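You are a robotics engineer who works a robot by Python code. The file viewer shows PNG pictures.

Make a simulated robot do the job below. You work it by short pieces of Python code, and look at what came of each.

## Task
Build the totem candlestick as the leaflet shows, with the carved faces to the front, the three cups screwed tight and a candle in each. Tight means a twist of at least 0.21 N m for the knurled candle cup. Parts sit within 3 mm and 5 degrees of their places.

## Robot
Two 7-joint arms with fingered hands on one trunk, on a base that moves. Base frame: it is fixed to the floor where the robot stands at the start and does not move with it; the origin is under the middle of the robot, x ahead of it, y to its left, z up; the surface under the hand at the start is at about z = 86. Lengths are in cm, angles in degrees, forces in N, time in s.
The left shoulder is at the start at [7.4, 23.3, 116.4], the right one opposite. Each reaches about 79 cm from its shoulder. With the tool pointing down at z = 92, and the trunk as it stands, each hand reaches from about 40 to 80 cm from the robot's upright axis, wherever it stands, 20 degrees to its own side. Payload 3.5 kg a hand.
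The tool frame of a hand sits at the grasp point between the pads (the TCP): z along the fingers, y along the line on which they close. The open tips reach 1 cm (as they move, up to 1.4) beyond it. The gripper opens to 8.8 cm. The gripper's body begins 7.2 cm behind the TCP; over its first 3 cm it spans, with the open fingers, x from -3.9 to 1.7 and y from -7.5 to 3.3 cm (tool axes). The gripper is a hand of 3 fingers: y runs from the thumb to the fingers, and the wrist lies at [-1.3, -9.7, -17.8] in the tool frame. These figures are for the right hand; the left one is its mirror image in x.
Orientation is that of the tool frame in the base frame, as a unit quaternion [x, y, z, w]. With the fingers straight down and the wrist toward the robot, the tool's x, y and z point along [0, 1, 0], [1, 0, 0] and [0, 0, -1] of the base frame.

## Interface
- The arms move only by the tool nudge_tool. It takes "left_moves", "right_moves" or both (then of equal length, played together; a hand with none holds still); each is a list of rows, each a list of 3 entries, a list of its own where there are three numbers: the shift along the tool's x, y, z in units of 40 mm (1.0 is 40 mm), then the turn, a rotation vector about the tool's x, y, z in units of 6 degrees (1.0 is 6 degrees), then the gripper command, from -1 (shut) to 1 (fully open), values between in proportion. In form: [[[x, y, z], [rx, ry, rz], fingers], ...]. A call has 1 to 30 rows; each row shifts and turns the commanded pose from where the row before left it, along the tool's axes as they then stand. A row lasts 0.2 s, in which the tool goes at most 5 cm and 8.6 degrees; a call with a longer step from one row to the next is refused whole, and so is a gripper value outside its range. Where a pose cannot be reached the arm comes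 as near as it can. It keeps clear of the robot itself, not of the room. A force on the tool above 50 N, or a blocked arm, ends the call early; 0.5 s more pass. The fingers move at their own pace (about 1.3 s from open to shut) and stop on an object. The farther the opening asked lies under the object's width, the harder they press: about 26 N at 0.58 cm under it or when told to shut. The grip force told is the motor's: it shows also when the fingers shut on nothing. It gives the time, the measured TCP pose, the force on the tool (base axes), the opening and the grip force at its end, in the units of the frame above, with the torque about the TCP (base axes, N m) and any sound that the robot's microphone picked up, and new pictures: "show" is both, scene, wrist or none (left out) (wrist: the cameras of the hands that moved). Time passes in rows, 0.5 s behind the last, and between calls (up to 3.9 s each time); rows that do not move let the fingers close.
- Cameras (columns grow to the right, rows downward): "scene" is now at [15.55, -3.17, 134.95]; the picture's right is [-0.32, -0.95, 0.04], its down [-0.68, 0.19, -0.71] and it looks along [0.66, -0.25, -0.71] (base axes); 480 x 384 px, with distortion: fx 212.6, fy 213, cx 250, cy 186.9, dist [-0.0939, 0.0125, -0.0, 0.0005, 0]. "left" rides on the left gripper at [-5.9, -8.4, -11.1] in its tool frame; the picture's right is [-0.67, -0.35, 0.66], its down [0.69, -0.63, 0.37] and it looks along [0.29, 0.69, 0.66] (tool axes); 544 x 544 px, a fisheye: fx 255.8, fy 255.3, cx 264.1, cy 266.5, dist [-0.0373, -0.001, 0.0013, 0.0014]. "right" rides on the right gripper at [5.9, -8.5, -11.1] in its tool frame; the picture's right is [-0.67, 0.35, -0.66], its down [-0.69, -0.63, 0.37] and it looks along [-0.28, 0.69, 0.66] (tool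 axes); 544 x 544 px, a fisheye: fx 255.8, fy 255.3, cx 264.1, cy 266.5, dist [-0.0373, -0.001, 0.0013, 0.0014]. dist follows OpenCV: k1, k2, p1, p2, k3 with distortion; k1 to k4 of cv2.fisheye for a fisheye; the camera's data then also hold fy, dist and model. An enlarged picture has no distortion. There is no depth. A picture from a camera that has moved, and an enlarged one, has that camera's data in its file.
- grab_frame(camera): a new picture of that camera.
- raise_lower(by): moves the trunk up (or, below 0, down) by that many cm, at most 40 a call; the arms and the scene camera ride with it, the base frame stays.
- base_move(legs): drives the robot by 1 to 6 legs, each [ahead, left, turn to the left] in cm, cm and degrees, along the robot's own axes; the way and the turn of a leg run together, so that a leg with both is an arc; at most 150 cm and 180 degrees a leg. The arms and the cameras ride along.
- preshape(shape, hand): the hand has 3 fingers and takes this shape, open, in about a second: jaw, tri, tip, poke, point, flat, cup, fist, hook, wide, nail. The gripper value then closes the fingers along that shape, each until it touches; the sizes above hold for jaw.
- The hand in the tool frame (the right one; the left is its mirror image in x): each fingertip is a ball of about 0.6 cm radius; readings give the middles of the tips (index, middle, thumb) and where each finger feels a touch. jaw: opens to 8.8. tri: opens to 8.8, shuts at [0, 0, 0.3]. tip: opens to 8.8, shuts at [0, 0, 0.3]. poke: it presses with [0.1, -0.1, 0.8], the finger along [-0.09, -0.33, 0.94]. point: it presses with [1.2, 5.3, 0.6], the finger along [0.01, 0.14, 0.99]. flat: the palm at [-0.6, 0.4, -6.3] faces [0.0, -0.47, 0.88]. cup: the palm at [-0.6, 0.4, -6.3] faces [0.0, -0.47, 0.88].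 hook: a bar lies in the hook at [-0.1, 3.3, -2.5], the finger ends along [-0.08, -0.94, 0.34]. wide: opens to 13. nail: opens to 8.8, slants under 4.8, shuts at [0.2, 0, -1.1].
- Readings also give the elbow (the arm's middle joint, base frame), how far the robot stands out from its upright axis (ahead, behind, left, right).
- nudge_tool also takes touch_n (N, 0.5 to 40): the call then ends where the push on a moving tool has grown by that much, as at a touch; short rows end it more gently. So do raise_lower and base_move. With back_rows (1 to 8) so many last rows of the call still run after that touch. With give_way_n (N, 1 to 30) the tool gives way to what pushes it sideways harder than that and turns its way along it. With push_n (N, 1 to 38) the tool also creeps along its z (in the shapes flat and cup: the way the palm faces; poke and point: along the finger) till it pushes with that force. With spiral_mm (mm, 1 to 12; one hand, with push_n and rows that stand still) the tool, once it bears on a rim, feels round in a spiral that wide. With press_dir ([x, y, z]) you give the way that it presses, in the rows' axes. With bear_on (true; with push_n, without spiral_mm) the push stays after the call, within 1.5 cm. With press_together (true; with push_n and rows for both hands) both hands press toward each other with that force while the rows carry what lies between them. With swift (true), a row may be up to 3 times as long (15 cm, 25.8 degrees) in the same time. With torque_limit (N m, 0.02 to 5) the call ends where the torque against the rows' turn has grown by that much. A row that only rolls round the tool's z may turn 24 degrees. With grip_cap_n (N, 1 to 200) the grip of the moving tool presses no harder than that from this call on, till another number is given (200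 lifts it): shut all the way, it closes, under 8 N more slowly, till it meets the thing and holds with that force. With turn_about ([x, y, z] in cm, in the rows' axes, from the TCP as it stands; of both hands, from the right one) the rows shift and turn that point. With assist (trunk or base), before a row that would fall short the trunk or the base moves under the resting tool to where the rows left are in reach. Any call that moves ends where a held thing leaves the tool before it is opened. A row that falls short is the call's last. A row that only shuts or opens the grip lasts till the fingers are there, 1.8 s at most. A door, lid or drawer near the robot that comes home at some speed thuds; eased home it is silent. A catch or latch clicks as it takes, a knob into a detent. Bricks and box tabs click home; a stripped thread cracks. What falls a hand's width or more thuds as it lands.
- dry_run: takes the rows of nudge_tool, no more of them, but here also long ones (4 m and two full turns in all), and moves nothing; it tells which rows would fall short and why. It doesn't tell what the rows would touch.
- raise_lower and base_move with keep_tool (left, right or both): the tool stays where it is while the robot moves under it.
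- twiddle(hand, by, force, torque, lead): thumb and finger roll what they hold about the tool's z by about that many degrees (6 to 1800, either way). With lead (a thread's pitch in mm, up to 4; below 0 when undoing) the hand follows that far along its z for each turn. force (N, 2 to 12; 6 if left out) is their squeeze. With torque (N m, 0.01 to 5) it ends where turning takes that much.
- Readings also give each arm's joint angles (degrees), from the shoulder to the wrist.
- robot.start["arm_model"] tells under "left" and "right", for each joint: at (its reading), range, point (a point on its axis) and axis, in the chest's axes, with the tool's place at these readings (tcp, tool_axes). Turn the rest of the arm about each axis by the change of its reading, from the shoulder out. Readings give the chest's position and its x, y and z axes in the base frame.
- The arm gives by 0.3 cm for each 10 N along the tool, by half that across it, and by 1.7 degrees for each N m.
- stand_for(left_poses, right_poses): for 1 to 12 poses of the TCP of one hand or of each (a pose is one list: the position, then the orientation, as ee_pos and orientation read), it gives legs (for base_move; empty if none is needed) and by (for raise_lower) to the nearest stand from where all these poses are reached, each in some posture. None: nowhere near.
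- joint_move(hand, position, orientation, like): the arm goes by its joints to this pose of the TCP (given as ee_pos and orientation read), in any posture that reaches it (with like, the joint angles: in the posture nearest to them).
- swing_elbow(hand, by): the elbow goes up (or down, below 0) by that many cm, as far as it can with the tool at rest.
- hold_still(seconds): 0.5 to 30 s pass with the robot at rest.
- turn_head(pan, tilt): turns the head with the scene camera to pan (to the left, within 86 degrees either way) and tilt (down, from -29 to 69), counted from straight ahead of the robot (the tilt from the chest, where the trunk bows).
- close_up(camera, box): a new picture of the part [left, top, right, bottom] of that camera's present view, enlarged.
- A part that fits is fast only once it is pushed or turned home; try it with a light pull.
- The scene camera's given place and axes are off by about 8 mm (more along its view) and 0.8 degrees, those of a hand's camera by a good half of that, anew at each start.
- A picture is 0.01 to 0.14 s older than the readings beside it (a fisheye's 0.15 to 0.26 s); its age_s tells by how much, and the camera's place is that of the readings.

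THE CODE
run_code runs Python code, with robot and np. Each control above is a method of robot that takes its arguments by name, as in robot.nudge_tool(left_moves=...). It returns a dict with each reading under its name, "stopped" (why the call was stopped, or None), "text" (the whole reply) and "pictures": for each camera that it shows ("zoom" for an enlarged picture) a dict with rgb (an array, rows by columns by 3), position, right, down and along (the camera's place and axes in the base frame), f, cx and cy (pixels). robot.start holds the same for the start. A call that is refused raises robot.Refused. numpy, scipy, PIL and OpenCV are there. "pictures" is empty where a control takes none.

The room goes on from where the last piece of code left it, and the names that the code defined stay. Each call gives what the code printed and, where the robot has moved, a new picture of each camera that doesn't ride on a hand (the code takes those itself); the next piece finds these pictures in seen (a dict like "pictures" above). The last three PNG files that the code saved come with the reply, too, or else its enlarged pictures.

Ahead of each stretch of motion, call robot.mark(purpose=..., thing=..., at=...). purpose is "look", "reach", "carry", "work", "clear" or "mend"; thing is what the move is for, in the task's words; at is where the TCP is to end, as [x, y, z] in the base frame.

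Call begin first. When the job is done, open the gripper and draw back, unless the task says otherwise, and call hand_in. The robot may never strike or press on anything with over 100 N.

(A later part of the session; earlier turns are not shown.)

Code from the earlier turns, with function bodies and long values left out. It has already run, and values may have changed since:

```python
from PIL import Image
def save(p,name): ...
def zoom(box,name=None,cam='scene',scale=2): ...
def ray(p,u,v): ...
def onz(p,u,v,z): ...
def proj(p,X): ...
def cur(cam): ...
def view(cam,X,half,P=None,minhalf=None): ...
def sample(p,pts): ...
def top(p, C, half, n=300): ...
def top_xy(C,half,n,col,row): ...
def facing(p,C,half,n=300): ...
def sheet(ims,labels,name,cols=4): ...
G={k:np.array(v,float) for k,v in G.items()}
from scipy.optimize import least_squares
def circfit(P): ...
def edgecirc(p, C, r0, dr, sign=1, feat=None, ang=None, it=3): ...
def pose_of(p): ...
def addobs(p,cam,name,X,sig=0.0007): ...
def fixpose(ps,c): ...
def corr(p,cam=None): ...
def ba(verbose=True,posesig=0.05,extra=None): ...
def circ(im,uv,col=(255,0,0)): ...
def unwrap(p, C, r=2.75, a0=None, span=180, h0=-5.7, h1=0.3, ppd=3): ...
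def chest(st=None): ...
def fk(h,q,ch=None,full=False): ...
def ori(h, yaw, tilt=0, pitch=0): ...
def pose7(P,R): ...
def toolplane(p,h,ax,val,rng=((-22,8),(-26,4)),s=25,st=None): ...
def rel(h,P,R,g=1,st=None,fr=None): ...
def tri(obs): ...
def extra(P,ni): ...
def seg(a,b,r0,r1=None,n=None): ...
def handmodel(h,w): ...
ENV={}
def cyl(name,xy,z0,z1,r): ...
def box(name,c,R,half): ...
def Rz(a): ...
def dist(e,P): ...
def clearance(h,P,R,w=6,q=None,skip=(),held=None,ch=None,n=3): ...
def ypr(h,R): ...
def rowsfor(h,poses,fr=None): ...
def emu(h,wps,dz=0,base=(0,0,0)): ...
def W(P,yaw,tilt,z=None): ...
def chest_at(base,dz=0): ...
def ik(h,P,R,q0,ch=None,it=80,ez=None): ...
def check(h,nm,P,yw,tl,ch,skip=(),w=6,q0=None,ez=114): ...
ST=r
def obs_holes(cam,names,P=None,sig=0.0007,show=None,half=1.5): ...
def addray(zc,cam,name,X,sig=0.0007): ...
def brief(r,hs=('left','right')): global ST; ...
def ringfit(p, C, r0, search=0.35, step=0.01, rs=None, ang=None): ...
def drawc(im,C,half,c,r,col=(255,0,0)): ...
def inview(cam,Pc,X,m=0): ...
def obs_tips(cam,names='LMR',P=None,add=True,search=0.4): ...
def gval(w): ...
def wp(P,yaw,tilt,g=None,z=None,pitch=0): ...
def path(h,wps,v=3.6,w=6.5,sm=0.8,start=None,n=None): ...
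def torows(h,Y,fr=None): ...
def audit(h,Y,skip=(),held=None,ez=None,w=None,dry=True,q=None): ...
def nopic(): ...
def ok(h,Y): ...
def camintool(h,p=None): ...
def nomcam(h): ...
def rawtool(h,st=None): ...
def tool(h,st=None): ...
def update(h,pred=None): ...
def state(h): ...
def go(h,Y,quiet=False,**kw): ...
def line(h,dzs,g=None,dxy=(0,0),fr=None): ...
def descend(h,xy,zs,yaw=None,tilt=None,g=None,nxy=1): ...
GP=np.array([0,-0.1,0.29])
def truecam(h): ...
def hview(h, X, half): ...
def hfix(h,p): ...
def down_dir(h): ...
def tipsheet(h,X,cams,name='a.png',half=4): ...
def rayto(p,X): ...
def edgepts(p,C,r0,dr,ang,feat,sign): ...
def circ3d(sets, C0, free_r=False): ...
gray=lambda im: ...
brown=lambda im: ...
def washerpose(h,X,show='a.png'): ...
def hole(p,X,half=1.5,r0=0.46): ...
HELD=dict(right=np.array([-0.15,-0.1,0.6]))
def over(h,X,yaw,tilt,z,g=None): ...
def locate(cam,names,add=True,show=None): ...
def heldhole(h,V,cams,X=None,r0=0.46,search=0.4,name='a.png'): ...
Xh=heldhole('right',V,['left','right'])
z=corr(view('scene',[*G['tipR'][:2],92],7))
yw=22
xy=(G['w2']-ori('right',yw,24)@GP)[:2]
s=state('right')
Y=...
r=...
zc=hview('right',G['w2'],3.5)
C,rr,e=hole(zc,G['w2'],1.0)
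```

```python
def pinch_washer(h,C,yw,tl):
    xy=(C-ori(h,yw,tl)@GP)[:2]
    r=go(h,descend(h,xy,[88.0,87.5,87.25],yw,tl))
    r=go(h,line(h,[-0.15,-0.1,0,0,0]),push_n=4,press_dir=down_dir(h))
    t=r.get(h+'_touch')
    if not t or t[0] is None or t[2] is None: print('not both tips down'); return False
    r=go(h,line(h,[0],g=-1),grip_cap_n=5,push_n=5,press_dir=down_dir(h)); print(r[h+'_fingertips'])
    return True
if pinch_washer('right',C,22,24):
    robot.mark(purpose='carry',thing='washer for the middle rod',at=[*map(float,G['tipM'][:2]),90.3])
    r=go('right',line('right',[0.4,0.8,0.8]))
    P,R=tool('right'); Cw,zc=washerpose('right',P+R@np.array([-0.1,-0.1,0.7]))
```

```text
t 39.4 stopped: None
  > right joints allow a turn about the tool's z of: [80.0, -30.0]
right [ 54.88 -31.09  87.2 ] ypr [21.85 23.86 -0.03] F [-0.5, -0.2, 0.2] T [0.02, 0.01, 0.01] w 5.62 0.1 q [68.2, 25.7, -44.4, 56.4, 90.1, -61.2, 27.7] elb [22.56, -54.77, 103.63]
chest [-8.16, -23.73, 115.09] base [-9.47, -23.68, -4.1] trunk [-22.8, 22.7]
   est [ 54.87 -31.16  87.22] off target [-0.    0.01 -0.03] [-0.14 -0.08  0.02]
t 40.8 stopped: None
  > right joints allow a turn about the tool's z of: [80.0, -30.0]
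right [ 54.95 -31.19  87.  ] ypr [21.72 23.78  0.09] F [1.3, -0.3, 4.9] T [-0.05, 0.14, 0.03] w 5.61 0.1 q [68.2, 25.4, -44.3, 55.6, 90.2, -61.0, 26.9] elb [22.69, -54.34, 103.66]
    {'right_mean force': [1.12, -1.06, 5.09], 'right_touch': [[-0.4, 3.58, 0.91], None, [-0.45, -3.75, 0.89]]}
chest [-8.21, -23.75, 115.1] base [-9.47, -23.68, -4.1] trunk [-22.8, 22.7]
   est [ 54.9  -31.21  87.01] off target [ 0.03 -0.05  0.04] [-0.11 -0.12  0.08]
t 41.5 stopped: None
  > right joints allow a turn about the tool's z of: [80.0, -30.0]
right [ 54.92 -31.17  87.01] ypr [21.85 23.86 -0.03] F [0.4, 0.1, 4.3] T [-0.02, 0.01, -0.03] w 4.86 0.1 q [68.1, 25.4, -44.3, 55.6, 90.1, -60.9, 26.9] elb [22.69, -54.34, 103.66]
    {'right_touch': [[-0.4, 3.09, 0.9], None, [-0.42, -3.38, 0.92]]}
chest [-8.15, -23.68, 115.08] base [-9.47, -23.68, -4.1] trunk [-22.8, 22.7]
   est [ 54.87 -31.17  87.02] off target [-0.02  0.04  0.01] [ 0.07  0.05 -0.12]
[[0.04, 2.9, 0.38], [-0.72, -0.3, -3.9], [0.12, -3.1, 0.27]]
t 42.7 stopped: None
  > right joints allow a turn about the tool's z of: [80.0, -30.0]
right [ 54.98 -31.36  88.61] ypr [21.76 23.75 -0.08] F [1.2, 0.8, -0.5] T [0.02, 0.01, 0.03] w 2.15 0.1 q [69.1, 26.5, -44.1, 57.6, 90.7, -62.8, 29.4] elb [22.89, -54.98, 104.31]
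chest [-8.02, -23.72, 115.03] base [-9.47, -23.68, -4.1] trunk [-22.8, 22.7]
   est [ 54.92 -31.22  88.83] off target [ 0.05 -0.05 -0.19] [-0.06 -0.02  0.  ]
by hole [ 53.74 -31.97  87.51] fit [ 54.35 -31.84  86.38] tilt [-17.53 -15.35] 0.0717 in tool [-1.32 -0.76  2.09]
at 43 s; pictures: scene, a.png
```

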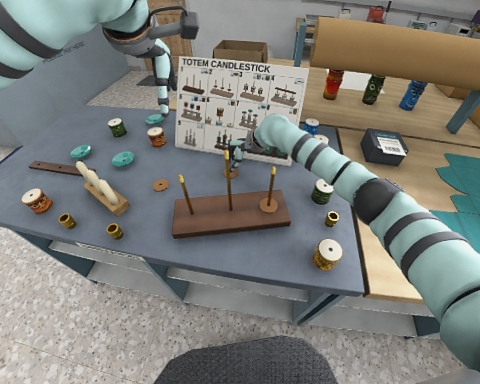

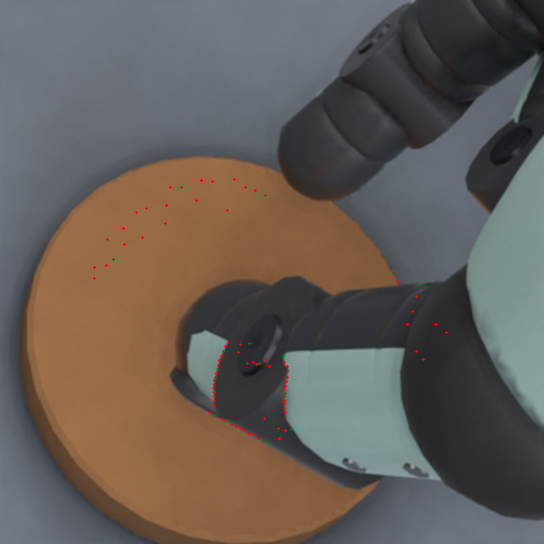

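```python
robot.mark(purpose='mend',thing='washer for the middle rod',at=[*map(float,tool('right')[0][:2]),87])
r=go('right',line('right',[0],g=gval(5.4)))
zc=hview('right',G['w2'],3.5); C,rr,e=hole(zc,G['w2'],1.0); print(C,rr,e,C-G['w2'])
def pinch_washer(h,C,yw,tl):
    xy=(C-ori(h,yw,tl)@GP)[:2]
    r=go(h,descend(h,xy,[88.0,87.5,87.25],yw,tl))
    r=go(h,line(h,[-0.15,-0.1,0,0]),push_n=4,press_dir=down_dir(h))
    t=r.get(h+'_touch')
    if not t or t[0] is None or t[2] is None: print('not both tips down'); return False
    r=go(h,line(h,[0]*7,g=-1),grip_cap_n=5,push_n=5,press_dir=down_dir(h)); print(r[h+'_fingertips'])
    return r[h+'_gripper_force']>2.5
if e<0.01 and pinch_washer('right',C,22,24):
    robot.mark(purpose='carry',thing='washer for the middle rod',at=[*map(float,G['tipM'][:2]),90.3])
    r=go('right',line('right',[0.4,0.8,0.8]))
P,R=tool('right'); Cw,zc=washerpose('right',P+R@np.array([-0.1,-0.1,0.7]))
```

```text
t 44.5 stopped: None
  > right joints allow a turn about the tool's z of: [80.0, -30.0]
right [ 54.99 -31.33  88.61] ypr [21.76 23.75 -0.08] F [-0.5, 0.8, 1.1] T [-0.02, 0.01, 0.01] w 5.47 0.0 q [69.2, 26.5, -44.1, 57.5, 90.6, -62.8, 29.3] elb [22.89, -54.98, 104.31]
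    {'right_mean force': [0.15, 0.11, -0.06]}
chest [-8.02, -23.71, 115.03] base [-9.47, -23.68, -4.1] trunk [-22.8, 22.7]
   est [ 54.94 -31.23  88.75] off target [ 0.02 -0.01 -0.08] [-0.01 -0.02 -0.01]
[ 54.47 -31.22  86.72] 0.465426905992832 0.000595042782637667 [-0.36 -0.18  0.  ]
t 45.5 stopped: None
  > right joints allow a turn about the tool's z of: [80.0, -30.0]
right [ 54.51 -31.34  87.22] ypr [22.31 23.72  0.06] F [0.3, 0.4, 0.1] T [0.01, 0.0, 0.04] w 5.51 0.0 q [67.7, 26.2, -44.1, 57.5, 90.2, -61.7, 27.7] elb [22.45, -54.98, 103.6]
chest [-8.02, -23.71, 115.03] base [-9.47, -23.68, -4.1] trunk [-22.8, 22.7]
   est [ 54.54 -31.33  87.23] off target [-0.06 -0.04 -0.02] [ 0.15 -0.17  0.04]
t 46.8 stopped: None
  > right joints allow a turn about the tool's z of: [80.0, -30.0]
right [ 54.58 -31.35  86.84] ypr [22.34 23.78 -0.04] F [-1.2, -0.2, 3.9] T [0.0, -0.03, -0.03] w 5.21 0.0 q [67.5, 25.8, -44.0, 56.8, 90.2, -61.3, 26.9] elb [22.46, -55.1, 103.39]
    {'right_mean force': [0.26, -0.36, 4.87], 'right_touch': [[-0.42, 3.54, 0.86], None, [-0.39, -3.63, 0.89]]}
chest [-8.18, -23.85, 115.12] base [-9.47, -23.68, -4.1] trunk [-22.8, 22.7]
   est [ 54.58 -31.4   86.88] off target [ 0.04 -0.06 -0.1 ] [ 0.19  0.   -0.06]
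t 48.4 stopped: None
  > right joints allow a turn about the tool's z of: [80.0, -30.0]
right [ 54.71 -31.25  86.97] ypr [22.25 23.89  0.05] F [0.8, -0.6, 3.8] T [-0.04, -0.01, 0.01] w 4.12 5.3 q [67.7, 25.7, -44.0, 56.5, 90.3, -61.4, 26.8] elb [22.65, -54.73, 103.31]
    {'right_mean force': [0.23, -0.38, 5.46], 'right_touch': [[-0.02, 2.33, 0.45], None, [0.01, -2.46, 0.57]]}
chest [-8.18, -23.83, 115.12] base [-9.47, -23.68, -4.1] trunk [-22.8, 22.7]
   est [ 54.64 -31.25  87.03] off target [0.06 0.14 0.16] [-0.07  0.03  0.11]
[[0.1, 2.6, 0.29], [-0.69, -0.25, -4.61], [0.06, -2.74, 0.25]]
t 49.6 stopped: None
  > right joints allow a turn about the tool's z of: [80.0, -30.0]
right [ 54.4  -31.08  88.64] ypr [22.25 23.89  0.05] F [0.3, 0.2, 0.1] T [0.0, -0.01, -0.01] w 3.25 3.0 q [68.6, 26.9, -44.0, 59.1, 90.6, -63.3, 29.9] elb [22.6, -55.45, 104.23]
    {'right_touch': [[-0.4, 2.21, 0.88], None, [-0.42, -2.45, 0.9]]}
chest [-8.07, -23.73, 115.12] base [-9.47, -23.68, -4.1] trunk [-22.8, 22.7]
   est [ 54.52 -31.19  88.83] off target [-0.12  0.06 -0.2 ] [-0.03 -0.02 -0.02]
by hole [ 54.24 -31.17  88.33] fit [ 54.36 -31.13  88.13] tilt [-1.95  3.46] 0.0043 in tool [-0.18 -0.12  0.69]
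at 50 s; pictures: scene, a.png
```

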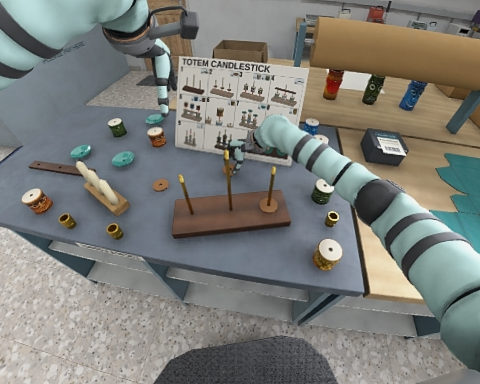

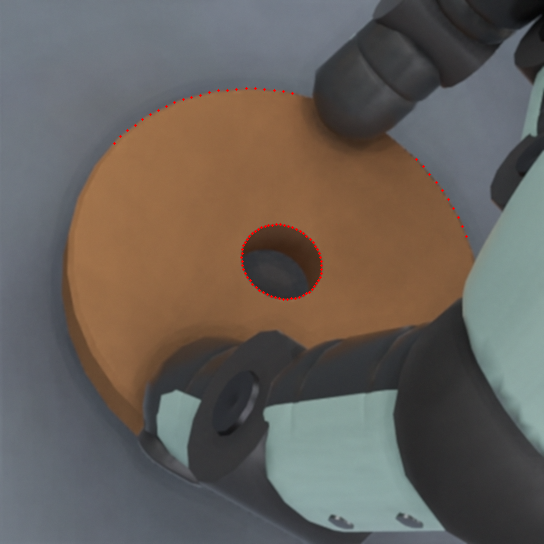

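```python
HELD['right']=np.array([-0.17,-0.1,0.75])
s=state('right')
Y=path('right',[wp(s[:3]+[-0.5,-0.5,14],20,24),wp([47,-31,112],0,24),over('right',G['tipM'],-28,24,112)],v=2.6,sm=1.0)
q=audit('right',Y,skip=('base',),w=3.2,held=np.array([[0,0,1,1.0],[0,2,1,.6],[0,-2,1,.6]]),dry=False)
Y2=path('right',[over('right',G['tipM'],-28,24,90.3)],v=1.6,start=Y[-1]); audit('right',Y2,skip=('base','rodM'),w=3.0,dry=False,q=q)
nopic()
```

```text
right 17 rows; end q [ 104.   49.  -65.  118.  102. -113.  159.] e 0.0 elbow [ 22. -60. 124.] [(1.6, 'held', 'rodM', 16), (2.8, 'fing', 'rodM', 14), (3.2, 'fore', 'rodR', 0), (5.6, 'fing', 'leaflet', 0), (6.2, 'body', 'table', 0), (6.5, 'body', 'leaflet', 0)]
right 16 rows; end q [  67.   37.  -67.  118.   61. -111.  155.] e 0.0 elbow [ 21. -60. 104.] [(1.2, 'body', 'rodM', 7), (3.6, 'body', 'rodR', 10), (4.2, 'fing', 'rodR', 9), (4.6, 'body', 'base', 15), (5.6, 'cam', 'rodM', 10), (7.2, 'body', 'table', 15)]
at 50 s; pictures: none.png
```

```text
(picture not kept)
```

```python
if ok('right',Y): r=go('right',Y)
LM=['tipL','tipM','tipR','w1','green2','yellow','white','blue','red1','red2','green1']
V={c:locate(c,LM) for c in ('scene','left','right')}
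Xh=heldhole('right',V,['left','right']); print(G['tipM']-Xh)
sheet([facing(V[c](Xh-[0,0,1],4),Xh-[0,0,1],4,400)[0] for c in V],list(V),'b.png',3)
```

```text
t 53.6 stopped: None
  > right joints allow a turn about the tool's z of: [30.0, -180.0]
right [ 38.46 -28.92 112.08] ypr [-27.67  24.23  -0.09] F [-0.5, -0.1, 0.2] T [0.02, 0.03, 0.0] w 3.25 3.0 q [103.9, 49.4, -64.5, 118.3, 102.3, -113.2, 159.0] elb [22.22, -60.28, 124.53]
    {'right_touch': [[-0.22, 2.28, 0.87], None, [-0.39, -2.39, 0.83]]}
chest [-8.12, -23.73, 115.12] base [-9.47, -23.68, -4.1] trunk [-22.8, 22.7]
   est [ 38.36 -28.94 112.07] off target [ 0.07 -0.06  0.07] [0.21 0.15 0.01]
scene located by [('tipL', 0.01), ('tipM', 0.01), ('tipR', 0.01), ('w1', 0.01), ('green2', 0.01), ('yellow', 0.0), ('white', 0.01), ('blue', 0.01), ('red1', 0.02), ('red2', 0.01)] shift [ 0.    0.04 -0.  ] [ 0.    0.01 -0.  ]
left located by [('w1', 0.01), ('red1', 0.02), ('red2', 0.02)] shift [0.03 0.13 0.02] [ 0.01 -0.07  0.06]
right located by [('tipL', 0.0), ('tipR', 0.0), ('w1', 0.01), ('green2', 0.0)] shift [ 0.03 -0.02 -0.02] [-0.01 -0.05 -0.03]
left [ 38.37 -28.91 111.32] 0.47 3.01
right [ 38.45 -28.91 111.32] 0.472 3.33
hole [ 38.34 -28.85 111.53] 0.013 in tool [-0.15 -0.06  0.53]
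[-0.06  0.15 -3.09]
at 54 s; pictures: scene, a.png, b.png
```

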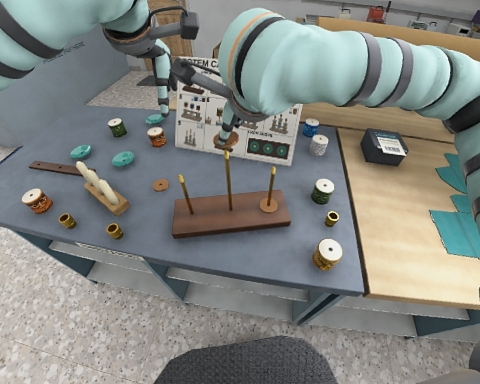

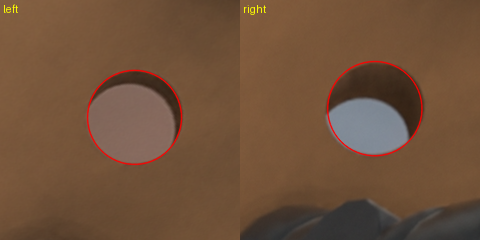

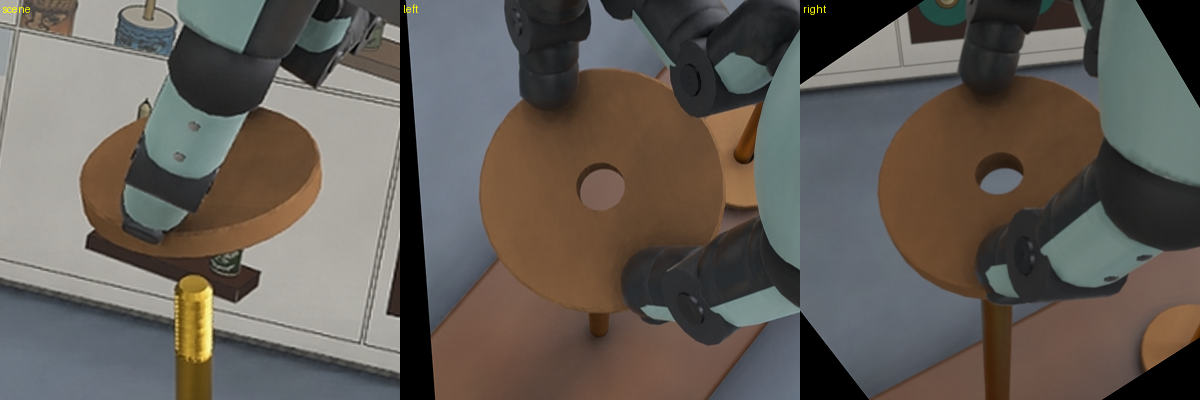

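```python
sets=[]; 
for c in ('left','right'):
    zc=V[c](Xh,3.5); Cc,rr,sc=ringfit(zc,Xh,0.46,0.2)
    colr=lambda im: im[...,0]-im[...,2]
    a=np.radians(np.arange(0,360,8)); sets.append((zc,Cc+rr*np.c_[np.cos(a),np.sin(a),0*a],0.461,0))
zc=V['scene'](Xh,3.5); im,fn=facing(zc,Xh,3,600); Image.fromarray(im).save('a.png')
Cw,_=washerpose('right',Xh,'b.png')
def addarm(h):
    P,R=tool(h); q=ST[h+'_joint angles']; pts=fk(h,q,None,True)[2]
    S=np.concatenate([np.c_[v[:,:3]@R.T+P,v[:,3]] for v in handmodel(h,ST[h+'_gripper_width']).values()]+[seg(pts[3],P+R@np.array([-1.3 if h=='right' else 1.3,-9.7,-17.8]),5,4.5)])
    for k in ('left arm','right arm'): ENV.pop(k,None)
    ENV[h+' arm']=('sph',S)
_dist=dist
def dist(e,P):
    if e[0]=='sph': return (np.linalg.norm(P[:,None]-e[1][None,:,:3],axis=2)-e[1][None,:,3]).min(1)
    return _dist(e,P)
_audit=audit
def audit(h,Y,**kw):
    addarm('left' if h=='right' else 'right'); return _audit(h,Y,**kw)
s=state('right')
for tl in (24,32):
    Y2=path('right',[wp(s[:3],-26,tl,z=110),wp(s[:3],-26,tl,z=90.3)],v=1.6); audit('right',Y2,skip=('base','rodM'),w=3.0)
```

```text
by hole [ 38.3  -30.48 108.55] fit [ 38.24 -30.47 108.62] tilt [-3.24 -2.83] 0.0848 in tool [-2.7   0.61  2.57]
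right 16 rows; end q [  72.   40.  -73.  118.   61. -104.  156.] e 0.0 elbow [ 22. -61. 107.] [(1.2, 'body', 'rodM', 7), (1.3, 'cam', 'left arm', 0), (3.6, 'body', 'rodR', 10), (3.9, 'body', 'left arm', 0), (4.2, 'fing', 'rodR', 9), (4.5, 'fore', 'left arm', 0)]
    every row is in reach
right fingertips at the last pose, as now bent (base frame): [[40.3, -29.7, 90.0], [37.0, -31.0, 94.0], [36.3, -27.9, 90.0]]
right 16 rows; end q [ 64.  42. -68. 121.  51. -98. 154.] e 0.0 elbow [ 20. -62. 104.] [(1.4, 'cam', 'left arm', 0), (2.0, 'body', 'rodM', 6), (2.8, 'body', 'rodR', 9), (3.5, 'fing', 'rodR', 9), (4.2, 'body', 'left arm', 0), (4.4, 'body', 'base', 15)]
    every row is in reach
right fingertips at the last pose, as now bent (base frame): [[40.3, -29.7, 90.0], [36.7, -31.6, 93.7], [36.3, -27.9, 90.1]]
at 54 s; pictures: scene, a.png, b.png
```

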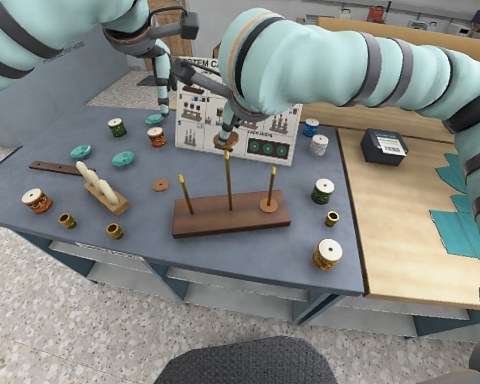

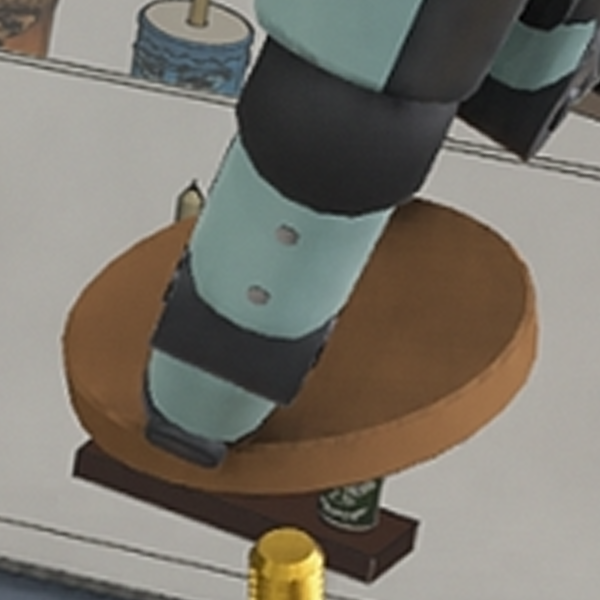

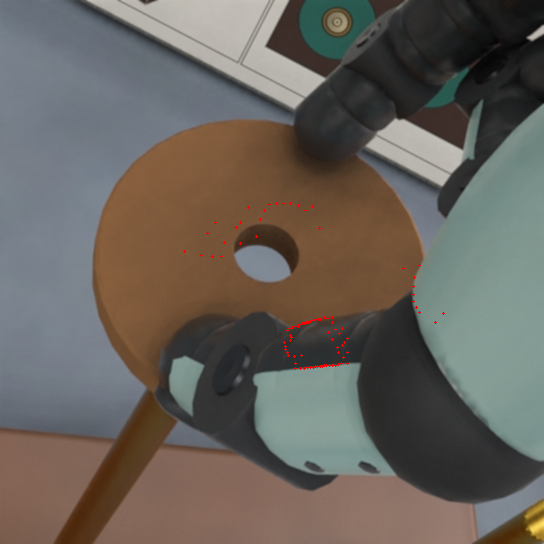

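```python
pts=np.array([fn(*u) for u in [(62,340),(75,380),(110,410),(250,441),(330,431),(420,402),(490,357),(530,295),(515,250),(470,213),(420,198),(190,222),(140,246),(85,295)]])
C2,tl2,e=circ3d(sets+[(zc,pts,2.37,-0.03)],Xh); print(C2,tl2,e)
n=np.r_[np.tan(np.radians(tl2)),1]; n/=np.linalg.norm(n); print('in yaw frame',np.degrees(np.arcsin(Rz(-state('right')[3])@n))[:2]); nopic()
```

```text
[ 38.34 -28.85 111.52] [0.75 0.67] 0.008404114966659715
in yaw frame [0.35 0.95]
at 54 s; pictures: none.png
```

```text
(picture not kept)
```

```python
def f(x):
    n=np.array([x[0],x[1],1.]); n/=np.linalg.norm(n); o=zc['position']; d=pts-o; c=Xh+np.array([0,x[2],x[3]]); X=o+d*(((c-o)@n)/(d@n))[:,None]
    return np.r_[np.linalg.norm(X-c,axis=1)-2.36,x[2:]*0.3]
s_=least_squares(f,[0,0.2,0,0]); n=np.r_[s_.x[:2],1]; n/=np.linalg.norm(n); print(s_.x,s_.fun,'in yaw frame',np.degrees(np.arcsin(Rz(-state('right')[3])@n))[:2]); nopic()
```

```text
[ 0.1   0.14  0.04 -0.12] [ 0.01 -0.01 -0.02  0.02  0.   -0.01 -0.02  0.01 -0.03  0.   -0.    0.    0.01 -0.03  0.01 -0.04] in yaw frame [1.12 9.53]
at 54 s; pictures: none.png
```

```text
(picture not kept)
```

```python
P,R=tool('right'); HELD['right']=R.T@(Xh-0.4*n-P); print(HELD['right'])
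e=over('right',G['tipM'],-27,30,0)
r=go('right',descend('right',e[:2],[111.5,110.9,110.3,109.95,109.7,109.45,109.2,108.9,108.5,108.1],-27,30,nxy=2),touch_n=3)
z=corr(view('scene',G['tipM'],5)); Image.fromarray(z['rgb']).save('a.png')
```

```text
[-0.38 -0.07  0.86]
t 57.1 stopped: stopped in row 10 (right hand): the held thing left the tool; the commanded pose is now the measured one
  > right joints allow a turn about the tool's z of: [10.0, -80.0]
  > heard: thud
  > stopped in row 10 (right hand): the held thing left the tool; the commanded pose is now the measured one
right [ 38.26 -28.95 108.09] ypr [-27.26  29.67   0.37] F [0.0, 0.5, 1.2] T [0.01, 0.01, 0.02] w 2.29 0.0 q [95.6, 49.9, -64.6, 123.7, 89.8, -107.8, 161.4] elb [22.46, -61.6, 120.78]
chest [-8.12, -23.73, 115.13] base [-9.47, -23.68, -4.1] trunk [-22.8, 22.7]
   est [ 38.29 -28.93 108.07] off target [ 0.   -0.1  -0.03] [-0.23 -0.32  0.32]
at 58 s; pictures: scene, a.png
```

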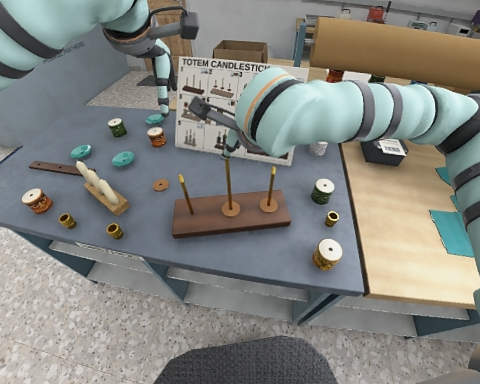

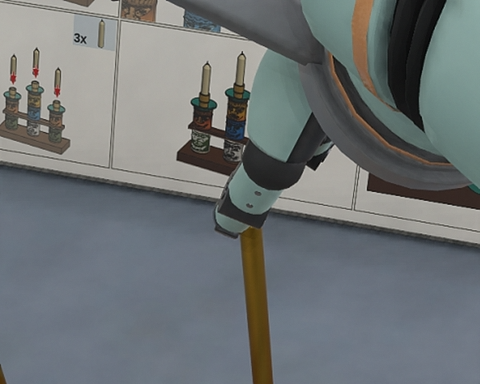

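```python
robot.mark(purpose='clear',thing='middle rod',at=[38,-55,102])
s=state('right')
Y=path('right',[wp(s[:3]+[-0.3,-2,2.5],-27,29,gval(6)),wp([37,-46,111],-36,28,1),wp([38,-54.5,101],-44,28,1)],v=3.6)
audit('right',Y,skip=('base',),dry=False)
if ok('right',Y): r=go('right',Y,grip_cap_n=200)
r=brief(robot.preshape(shape='jaw',hand='right'),['right']); print(r['right_fingertips']); update('right')
V={c:locate(c,['tipL','tipM','tipR','w1','green2','yellow','white','blue','red1','red2']) for c in ('scene','right')}
z=V['scene']([*G['tipM'][:2],90],13); Image.fromarray(z['rgb']).resize((720,576)).save('a.png')
for yw in (25,35,45):
    xy=(G['w1']-ori('left',yw,24)@GP)[:2]
    Y=path('left',[wp([*(xy-[3,3]),108],yw-10,20,gval(5.4)),wp(xy,yw,24,z=99),wp(xy,yw,24,z=87.2)],v=3.4); q=audit('left',Y,skip=('base',))
```

```text
right 11 rows; end q [ 65.  89. -56. 131.  73. -82. 142.] e 0.0 elbow [  6. -76. 119.] [(0.2, 'fing', 'rodM', 0), (3.6, 'cam', 'left arm', 1), (4.3, 'body', 'rodM', 0), (7.2, 'fing', 'rodR', 2), (7.3, 'body', 'left arm', 0), (7.3, 'fore', 'left arm', 0)]
t 61.0 stopped: None
  > right joints allow a turn about the tool's z of: [20.0, -60.0]
right [ 38.02 -54.46 100.99] ypr [-44.13  28.07   0.07] F [0.1, 0.8, 0.7] T [-0.01, 0.0, -0.02] w 8.05 0.0 q [67.1, 89.3, -57.7, 132.1, 73.0, -82.4, 143.7] elb [5.47, -76.13, 119.03]
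chest [-8.18, -23.9, 115.06] base [-9.47, -23.68, -4.1] trunk [-22.8, 22.7]
   est [ 38.02 -54.47 100.99] off target [ 0.02  0.03 -0.01] [-0.1   0.06  0.02]
t 62.2 stopped: None
right [ 38.03 -54.46 101.  ] ypr [-44.13  28.07   0.07] F [0.4, -0.3, -0.1] T [0.0, -0.01, -0.02] w 7.91 0.0 q [67.1, 89.3, -57.7, 132.1, 73.1, -82.4, 143.7] elb [5.47, -76.13, 119.03]
chest [-8.18, -23.89, 115.06] base [-9.47, -23.68, -4.1] trunk [-22.8, 22.7]
[[0.54, 4.92, 0.22], [-0.77, 4.52, 0.33], [-0.06, -5.16, 0.16]]
scene located by [('tipL', 0.01), ('tipM', 0.01), ('tipR', 0.01), ('w1', 0.01), ('green2', 0.02), ('yellow', 0.0), ('white', 0.0), ('blue', 0.01), ('red1', 0.01), ('red2', 0.01)] shift [ 0.01  0.04 -0.01] [0.01 0.01 0.  ]
right located by [('green2', 0.01), ('white', 0.01), ('blue', 0.01)] shift [-0.06  0.11 -0.04] [ 0.04  0.02 -0.01]
left 13 rows; end q [ 56.  50. -51.  94.  53. -76. 116.] e 0.0 elbow [ 22.  16. 104.] [(3.2, 'body', 'can3', 11), (4.1, 'body', 'table', 12), (5.2, 'fore', 'can3', 12), (5.8, 'cam', 'rodL', 10), (6.2, 'body', 'rack', 12), (6.6, 'body', 'base', 12)]
    every row is in reach
left fingertips at the last pose, as now bent (base frame): [[57.9, -7.4, 87.3], [57.5, -6.3, 86.7], [48.7, -11.2, 87.2]]
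left 15 rows; end q [ 61.  50. -59.  95.  54. -83. 134.] e 0.0 elbow [ 23.  15. 106.] [(4.1, 'body', 'table', 14), (4.7, 'body', 'can3', 13), (5.8, 'body', 'rodL', 14), (5.8, 'cam', 'rodL', 12), (5.8, 'fore', 'rodL', 14), (6.1, 'body', 'base', 14)]
    every row is in reach
left fingertips at the last pose, as now bent (base frame): [[57.5, -6.6, 87.3], [56.9, -5.5, 86.7], [49.1, -11.9, 87.2]]
left 16 rows; end q [ 67.  49. -67.  94.  58. -92. 150.] e 0.0 elbow [ 25.  13. 107.] [(3.6, 'body', 'rodL', 14), (3.6, 'fore', 'rodL', 14), (4.1, 'body', 'table', 15), (5.9, 'body', 'base', 15), (5.9, 'body', 'can3', 13), (6.2, 'body', 'rack', 15)]
    every row is in reach
left fingertips at the last pose, as now bent (base frame): [[57.0, -5.9, 87.3], [56.2, -5.0, 86.7], [49.7, -12.6, 87.2]]
at 67 s; pictures: scene, a.png
```

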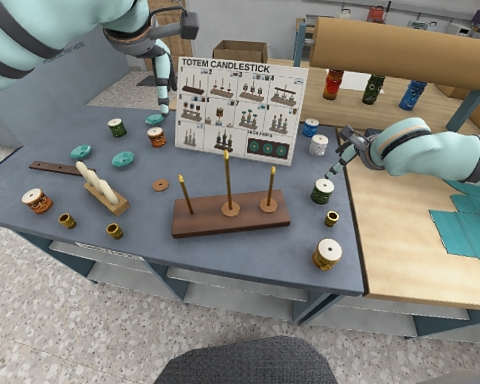

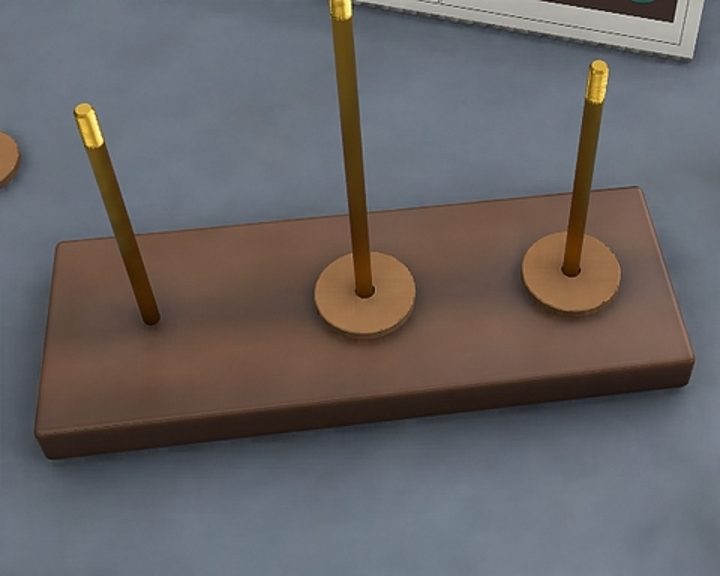

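```python
robot.mark(purpose='reach',thing='washer for the left rod',at=[*map(float,G['w1'][:2]),87])
r=brief(robot.preshape(shape='tip',hand='left'),['left']); update('left')
yw=33; xy=(G['w1']-ori('left',yw,28)@GP)[:2]
Y=path('left',[wp([*(xy-[3,3]),108],yw-10,20,gval(5.4)),wp(xy,yw,28,z=99),wp(xy,yw,28,z=89.3)],v=3.4); q=audit('left',Y,skip=('base',),dry=False)
if ok('left',Y): r=go('left',Y); print(r['left_fingertips'])
V['left']=locate('left',['tipL','tipM','tipR','w1','red1','red2','green1','pan2'])
old={k:G[k].copy() for k in G}
ba(['w1','tipL','tipM','tipR','white','blue','green2','footM'],extra=extra,posesig=0.09)
tipsheet('left',G['w1']+[0,0,1.5],['left','scene'])
```

```text
t 68.5 stopped: None
left [ 44.16 -19.85 117.1 ] ypr [-4.13 -0.08  0.08] F [-0.6, 0.4, 0.0] T [0.02, -0.02, -0.02] w 8.76 0.0 q [102.5, 48.5, -54.2, 97.8, 112.3, -122.3, 109.2] elb [27.29, 7.92, 124.29]
chest [-8.18, -23.89, 115.06] base [-9.47, -23.68, -4.1] trunk [-22.8, 22.7]
left 14 rows; end q [ 59.  52. -55.  98.  53. -80. 131.] e 0.0 elbow [ 22.  16. 105.] [(3.9, 'body', 'can3', 13), (5.7, 'cam', 'rodL', 12), (6.0, 'body', 'table', 13), (6.8, 'fore', 'can3', 13), (7.1, 'fing', 'can3', 11), (7.2, 'body', 'base', 13)]
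t 73.0 stopped: None
  > left joints allow a turn about the tool's z of: [180.0, -40.0]
left [53.37 -8.96 89.4 ] ypr [33.09 28.12 -0.1 ] F [0.2, -0.1, -0.1] T [0.02, 0.0, 0.01] w 5.64 0.1 q [59.3, 53.1, -54.7, 99.1, 53.6, -80.8, 131.7] elb [22.3, 16.18, 105.86]
chest [-8.21, -23.9, 115.11] base [-9.47, -23.68, -4.1] trunk [-22.8, 22.7]
   est [53.34 -9.08 89.41] off target [-0.01  0.05  0.11] [ 0.03  0.09 -0.08]
[[0.11, 3.25, 0.34], [0.71, -0.27, -4.01], [-0.01, -3.41, 0.25]]
left located by [('w1', 0.01), ('red1', 0.01), ('pan2', 0.02)] shift [ 0.06  0.2  -0.01] [-0.04 -0.01  0.07]
scene [-0.51  0.49  0.43] [-0.4   0.18  0.17] sd [0.05 0.06 0.07] [0.09 0.09 0.14]
left [ 0.08 -0.06  0.3 ] [-0.18 -0.31 -0.03] sd [0.07 0.07 0.08] [0.09 0.08 0.15]
right [-0.05  0.27 -0.5 ] [-0.18 -0.09 -0.36] sd [0.06 0.06 0.07] [0.09 0.08 0.14]
blue [ 70.31 -65.5   91.6 ] sd [0.15 0.1  0.15]
footM [ 38.3  -28.8   88.79] sd [0.1  0.08 0.18]
green2 [ 39.13 -55.41  91.6 ] sd [0.11 0.08 0.15]
tipL [ 39.08 -18.84 102.95] sd [0.09 0.06 0.14]
tipM [ 38.28 -28.8  108.45] sd [0.09 0.06 0.14]
tipR [ 37.48 -38.77 102.95] sd [0.1  0.07 0.14]
w1 [53.37 -9.4  86.7 ] sd [0.1  0.07 0.15]
white [ 59.52 -63.82  91.6 ] sd [0.13 0.09 0.15]
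cost 57.57141544640034 n 149 worst [('right', 'footL', np.float64(1.7)), ('right', 'c4', np.float64(1.6)), ('scene', 'c4', np.float64(1.1)), ('right', 'footM', np.float64(1.1)), ('right', 'green2', np.float64(0.9))] pose noise 0.135
at 76 s; pictures: scene, a.png
```

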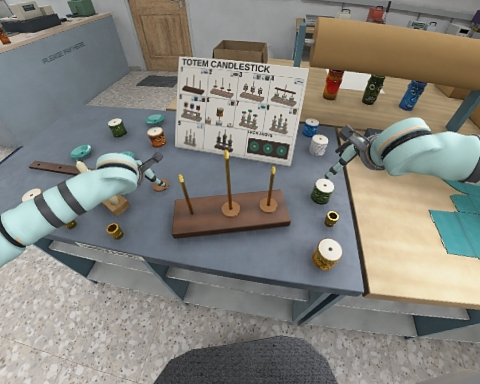

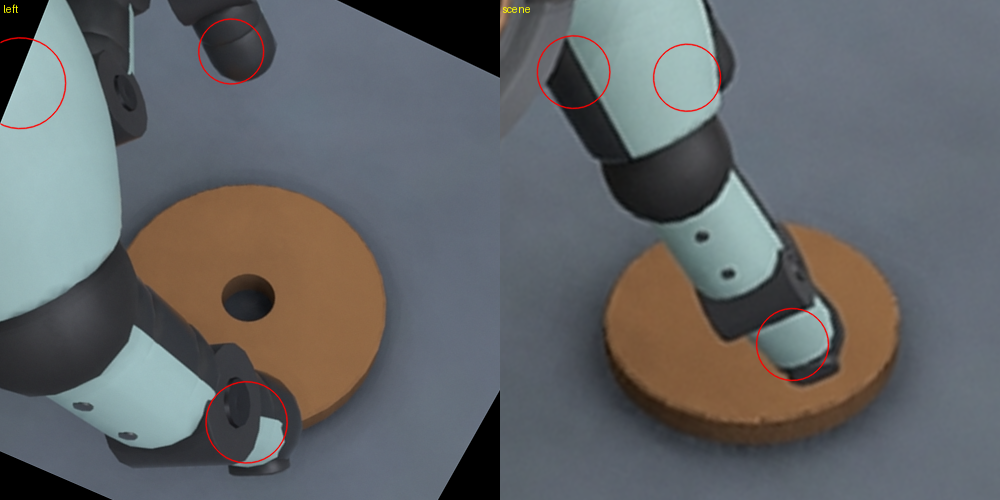

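```python
for s in 'LMR': cyl('rod'+s,G['tip'+s],88,G['tip'+s][2],0.4)
zc=hview('left',G['w1'],3.5); C,rr,e=hole(zc,G['w1'],1.0); P,R=tool('left'); d=Rz(-33)@(C-P); print(C,rr,e,'along, left',d[:2],'GP',Rz(-33)@ori('left',33,28)@GP)
g=Rz(-33)@ori('left',33,28)@GP
C2=P+Rz(33)@np.array([d[0],g[1]+0.5*(d[1]-g[1])*0,0]); C2[2]=C[2]
if e<0.01 and abs(d[1]-g[1])<0.2 and pinch_washer('left',C2,33,28):
    robot.mark(purpose='carry',thing='washer for the left rod',at=[*map(float,G['tipL'][:2]),90.3])
    r=go('left',line('left',[0.4,0.8,0.8]))
P,R=tool('left'); Cw,zc=washerpose('left',P+R@np.array([0.1,-0.1,0.7]))
```

```text
[53.29 -9.41 86.7 ] 0.4620075479417903 0.0006585043001774427 along, left [-0.22 -0.24] GP [-0.1  -0.14 -0.26]
t 78.8 stopped: None
  > left joints allow a turn about the tool's z of: [170.0, -50.0]
left [53.35 -9.2  87.15] ypr [33.05 28.11  0.15] F [0.4, -0.3, -0.1] T [0.0, 0.0, -0.01] w 5.64 0.2 q [57.4, 51.6, -55.4, 97.4, 50.1, -78.4, 131.5] elb [21.9, 16.17, 104.47]
chest [-8.21, -23.9, 115.11] base [-9.47, -23.68, -4.1] trunk [-22.8, 22.7]
   est [53.29 -9.15 87.21] off target [ 0.05 -0.   -0.04] [0.02 0.07 0.05]
t 80.4 stopped: None
  > left joints allow a turn about the tool's z of: [170.0, -50.0]
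left [53.13 -9.09 87.  ] ypr [32.98 28.24  0.08] F [0.0, -0.5, 4.0] T [0.02, 0.0, 0.01] w 4.32 1.3 q [57.1, 51.3, -55.4, 97.0, 49.6, -77.9, 131.3] elb [21.74, 15.98, 104.56]
    {'left_mean force': [0.16, 0.0, 5.14], 'left_touch': [[0.18, 2.63, 0.69], None, [0.15, -2.56, 0.77]]}
chest [-8.16, -23.92, 115.05] base [-9.47, -23.68, -4.1] trunk [-22.8, 22.7]
   est [53.21 -9.14 87.02] off target [-0.08  0.02  0.06] [-0.04  0.18 -0.04]
t 82.3 stopped: None
  > left joints allow a turn about the tool's z of: [170.0, -50.0]
left [53.12 -9.08 87.01] ypr [33.08 28.22 -0.16] F [-0.7, 0.7, 5.4] T [-0.02, -0.04, 0.01] w 4.16 4.8 q [57.1, 51.3, -55.4, 97.1, 49.5, -78.0, 131.4] elb [21.45, 15.99, 104.31]
    {'left_mean force': [-0.43, -0.26, 4.6], 'left_touch': [[0.11, 2.42, 0.59], None, [0.02, -2.37, 0.51]]}
chest [-8.16, -23.91, 115.05] base [-9.47, -23.68, -4.1] trunk [-22.8, 22.7]
   est [53.19 -9.11 87.02] off target [-0.02  0.03 -0.  ] [ 0.07 -0.   -0.16]
[[-0.08, 2.69, 0.44], [0.68, -0.15, -4.77], [-0.12, -2.73, 0.2]]
t 83.8 stopped: None
  > left joints allow a turn about the tool's z of: [170.0, -40.0]
left [53.21 -9.11 88.65] ypr [32.98 28.24  0.08] F [-0.6, -0.1, 0.7] T [0.01, 0.01, 0.02] w 3.27 3.1 q [58.2, 52.2, -54.3, 98.5, 52.2, -80.4, 131.4] elb [21.9, 16.18, 105.29]
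    {'left_touch': [[0.37, 2.33, 0.83], None, [0.37, -2.34, 0.86]]}
chest [-8.19, -23.98, 115.04] base [-9.47, -23.68, -4.1] trunk [-22.8, 22.7]
   est [53.22 -9.17 88.84] off target [ 0.04 -0.06 -0.18] [-0.01 -0.05  0.14]
by hole [53.32 -9.42 88.27] fit [53.39 -9.38 88.14] tilt [ 0.56 -0.58] 0.0043 in tool [0.09 0.02 0.74]
at 84 s; pictures: scene, a.png
```

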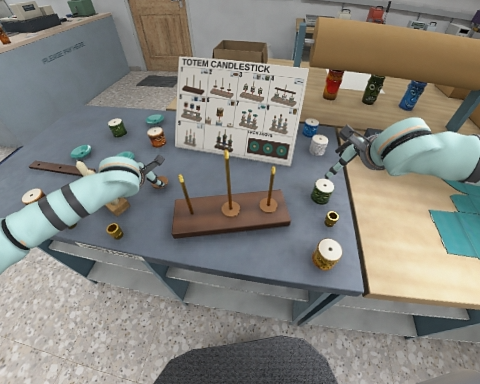

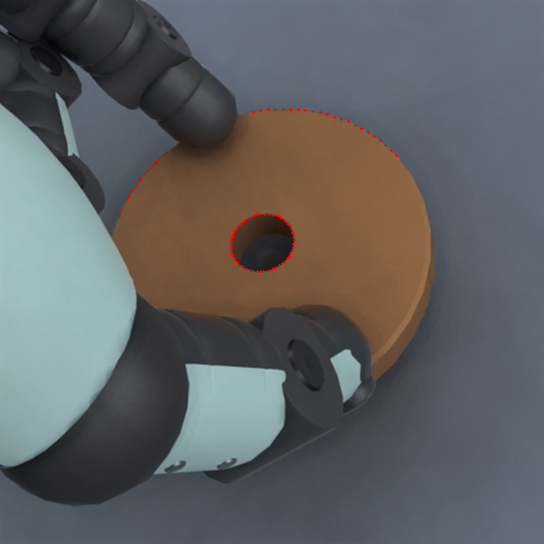

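```python
HELD['left']=np.array([0.09,0.02,0.74]); s=state('left')
Y=path('left',[wp(s[:3]+[-1,-0.5,13],30,28),over('left',G['tipL']+[4,3,0],16,28,106.8),over('left',G['tipL'],10,28,106.3)],v=2.4,sm=1.0)
q=audit('left',Y,skip=('base',),w=3.2,held=np.array([[0,0,1,1.0],[0,2,1,.6],[0,-2,1,.6]]),dry=False)
Y2=path('left',[over('left',G['tipL'],10,28,90.3)],v=1.6,start=Y[-1]); audit('left',Y2,skip=('base','rodL'),w=3.0,dry=False,q=q)
if ok('left',Y): r=go('left',Y)
LM=['tipL','tipM','tipR','green2','yellow','white','blue','red1','red2','green1','pan2','pan1']
V={c:locate(c,LM) for c in ('scene','left')}
Xh=heldhole('left',V,['left','scene']); print(G['tipL']-Xh)
sheet([facing(V[c](Xh-[0,0,1],4),Xh-[0,0,1],4,400)[0] for c in V],list(V),'b.png',3)
```

```text
left 16 rows; end q [  76.   60.  -48.  128.   86. -101.  136.] e 0.0 elbow [ 24.  17. 114.] [(1.5, 'held', 'rodL', 14), (2.7, 'fing', 'rodL', 15), (4.0, 'body', 'can3', 0), (5.6, 'cam', 'rodL', 0), (6.0, 'body', 'table', 0), (6.9, 'body', 'rodL', 12)]
left 13 rows; end q [ 54.  53. -56. 125.  53. -87. 130.] e 0.0 elbow [ 21.  17. 104.] [(1.8, 'body', 'rodL', 7), (4.5, 'body', 'base', 12), (6.2, 'cam', 'rodL', 10), (7.0, 'body', 'table', 12), (8.8, 'fing', 'rodM', 0), (8.8, 'fore', 'rodL', 12)]
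t 90.0 stopped: None
  > left joints allow a turn about the tool's z of: [160.0, -30.0]
left [ 39.07 -18.64 106.15] ypr [ 9.99 27.92  0.14] F [0.6, 0.0, 0.8] T [0.0, 0.01, 0.02] w 3.26 3.1 q [76.6, 60.1, -48.6, 128.6, 86.5, -100.6, 136.4] elb [23.86, 16.56, 114.91]
    {'left_touch': [[0.38, 2.43, 0.9], None, [0.38, -2.26, 0.88]]}
chest [-8.19, -23.75, 115.03] base [-9.47, -23.68, -4.1] trunk [-22.8, 22.7]
   est [ 39.06 -18.6  106.23] off target [ 0.04 -0.02 -0.07] [-0.02 -0.05  0.09]
scene located by [('tipM', 0.01), ('tipR', 0.0), ('green2', 0.01), ('yellow', 0.0), ('white', 0.01), ('red2', 0.01)] shift [-0.02  0.01 -0.  ] [0. 0. 0.]
left located by [('tipM', 0.02), ('tipR', 0.01), ('red1', 0.02)] shift [ 0.04 -0.   -0.01] [-0.04  0.19 -0.01]
left [ 39.19 -18.87 105.53] 0.461 3.19
scene [ 39.14 -18.91 105.53] 0.449 2.5
hole [ 39.25 -18.87 105.43] 0.012 in tool [0.11 0.15 0.84]
[-0.17  0.03 -2.48]
at 98 s; pictures: scene, a.png, b.png
```

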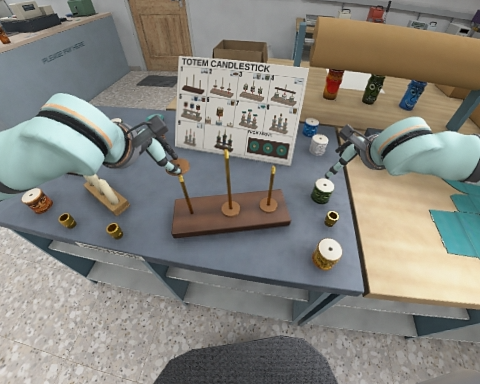

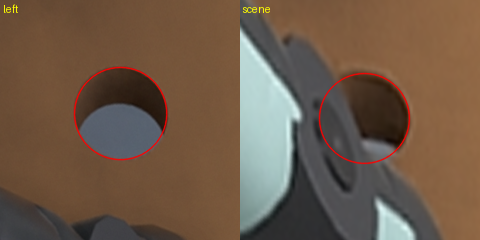

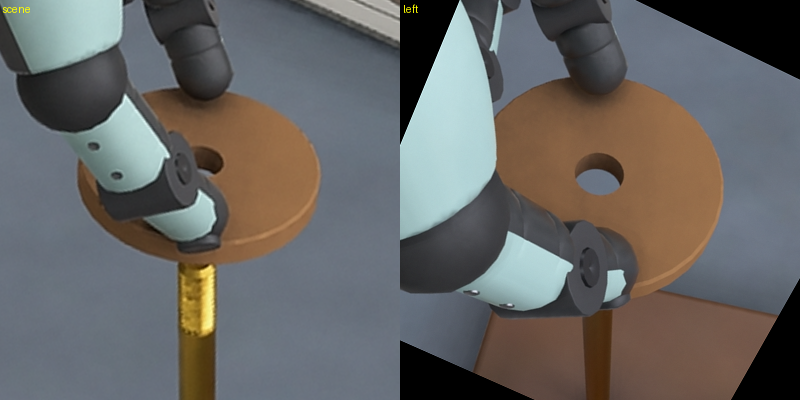

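```python
s=state('left'); xy=s[:2]+np.array([-0.14,0.03])
r=go('left',descend('left',xy,[105.7,105.1,104.6,104.3,104.05,103.8,103.55,103.2,102.8],s[3],s[4]),touch_n=3)
if not r['stopped']:
    Y=path('left',[wp(xy,s[3],s[4],z=90.3)],v=1.6,sm=1.0)
    r=go('left',Y)
    if not r['stopped']:
        robot.mark(purpose='clear',thing='washer on the left rod',at=list(map(float,tool('left')[0])))
        r=go('left',line('left',[0],g=gval(5.6)))
z=corr(view('scene',[*G['tipL'][:2],94],9)); Image.fromarray(z['rgb']).save('a.png')
```

```text
t 101.7 stopped: None
  > left joints allow a turn about the tool's z of: [170.0, -30.0]
left [ 39.02 -18.58 102.88] ypr [10.03 27.91  0.32] F [0.0, 0.1, 0.6] T [0.0, 0.01, 0.0] w 3.25 2.6 q [71.9, 59.0, -50.3, 129.5, 79.9, -98.4, 136.1] elb [23.52, 17.14, 112.56]
    {'left_touch': [[0.33, 2.39, 0.93], None, [0.41, -2.27, 0.87]]}
chest [-8.2, -23.74, 115.02] base [-9.47, -23.68, -4.1] trunk [-22.8, 22.7]
   est [ 38.93 -18.61 102.86] off target [ 0.01 -0.03  0.06] [ 0.04 -0.06  0.21]
t 104.3 stopped: stopped in row 9 (left hand): the held thing left the tool; the commanded pose is now the measured one
  > left joints allow a turn about the tool's z of: [70.0, -30.0]
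  > stopped in row 9 (left hand): the held thing left the tool; the commanded pose is now the measured one
left [ 38.83 -18.7   93.3 ] ypr [ 9.99 27.92  0.14] F [0.2, 1.2, -0.3] T [-0.03, 0.0, 0.01] w 1.99 0.1 q [58.7, 54.6, -55.2, 127.9, 60.1, -91.0, 132.9] elb [21.73, 17.13, 105.91]
chest [-8.23, -23.75, 115.03] base [-9.47, -23.68, -4.1] trunk [-22.7, 22.7]
   est [ 38.82 -18.61  93.35] off target [-0.1  -0.03  3.05] [ 0.05 -0.07  0.24]
at 105 s; pictures: scene, a.png
```

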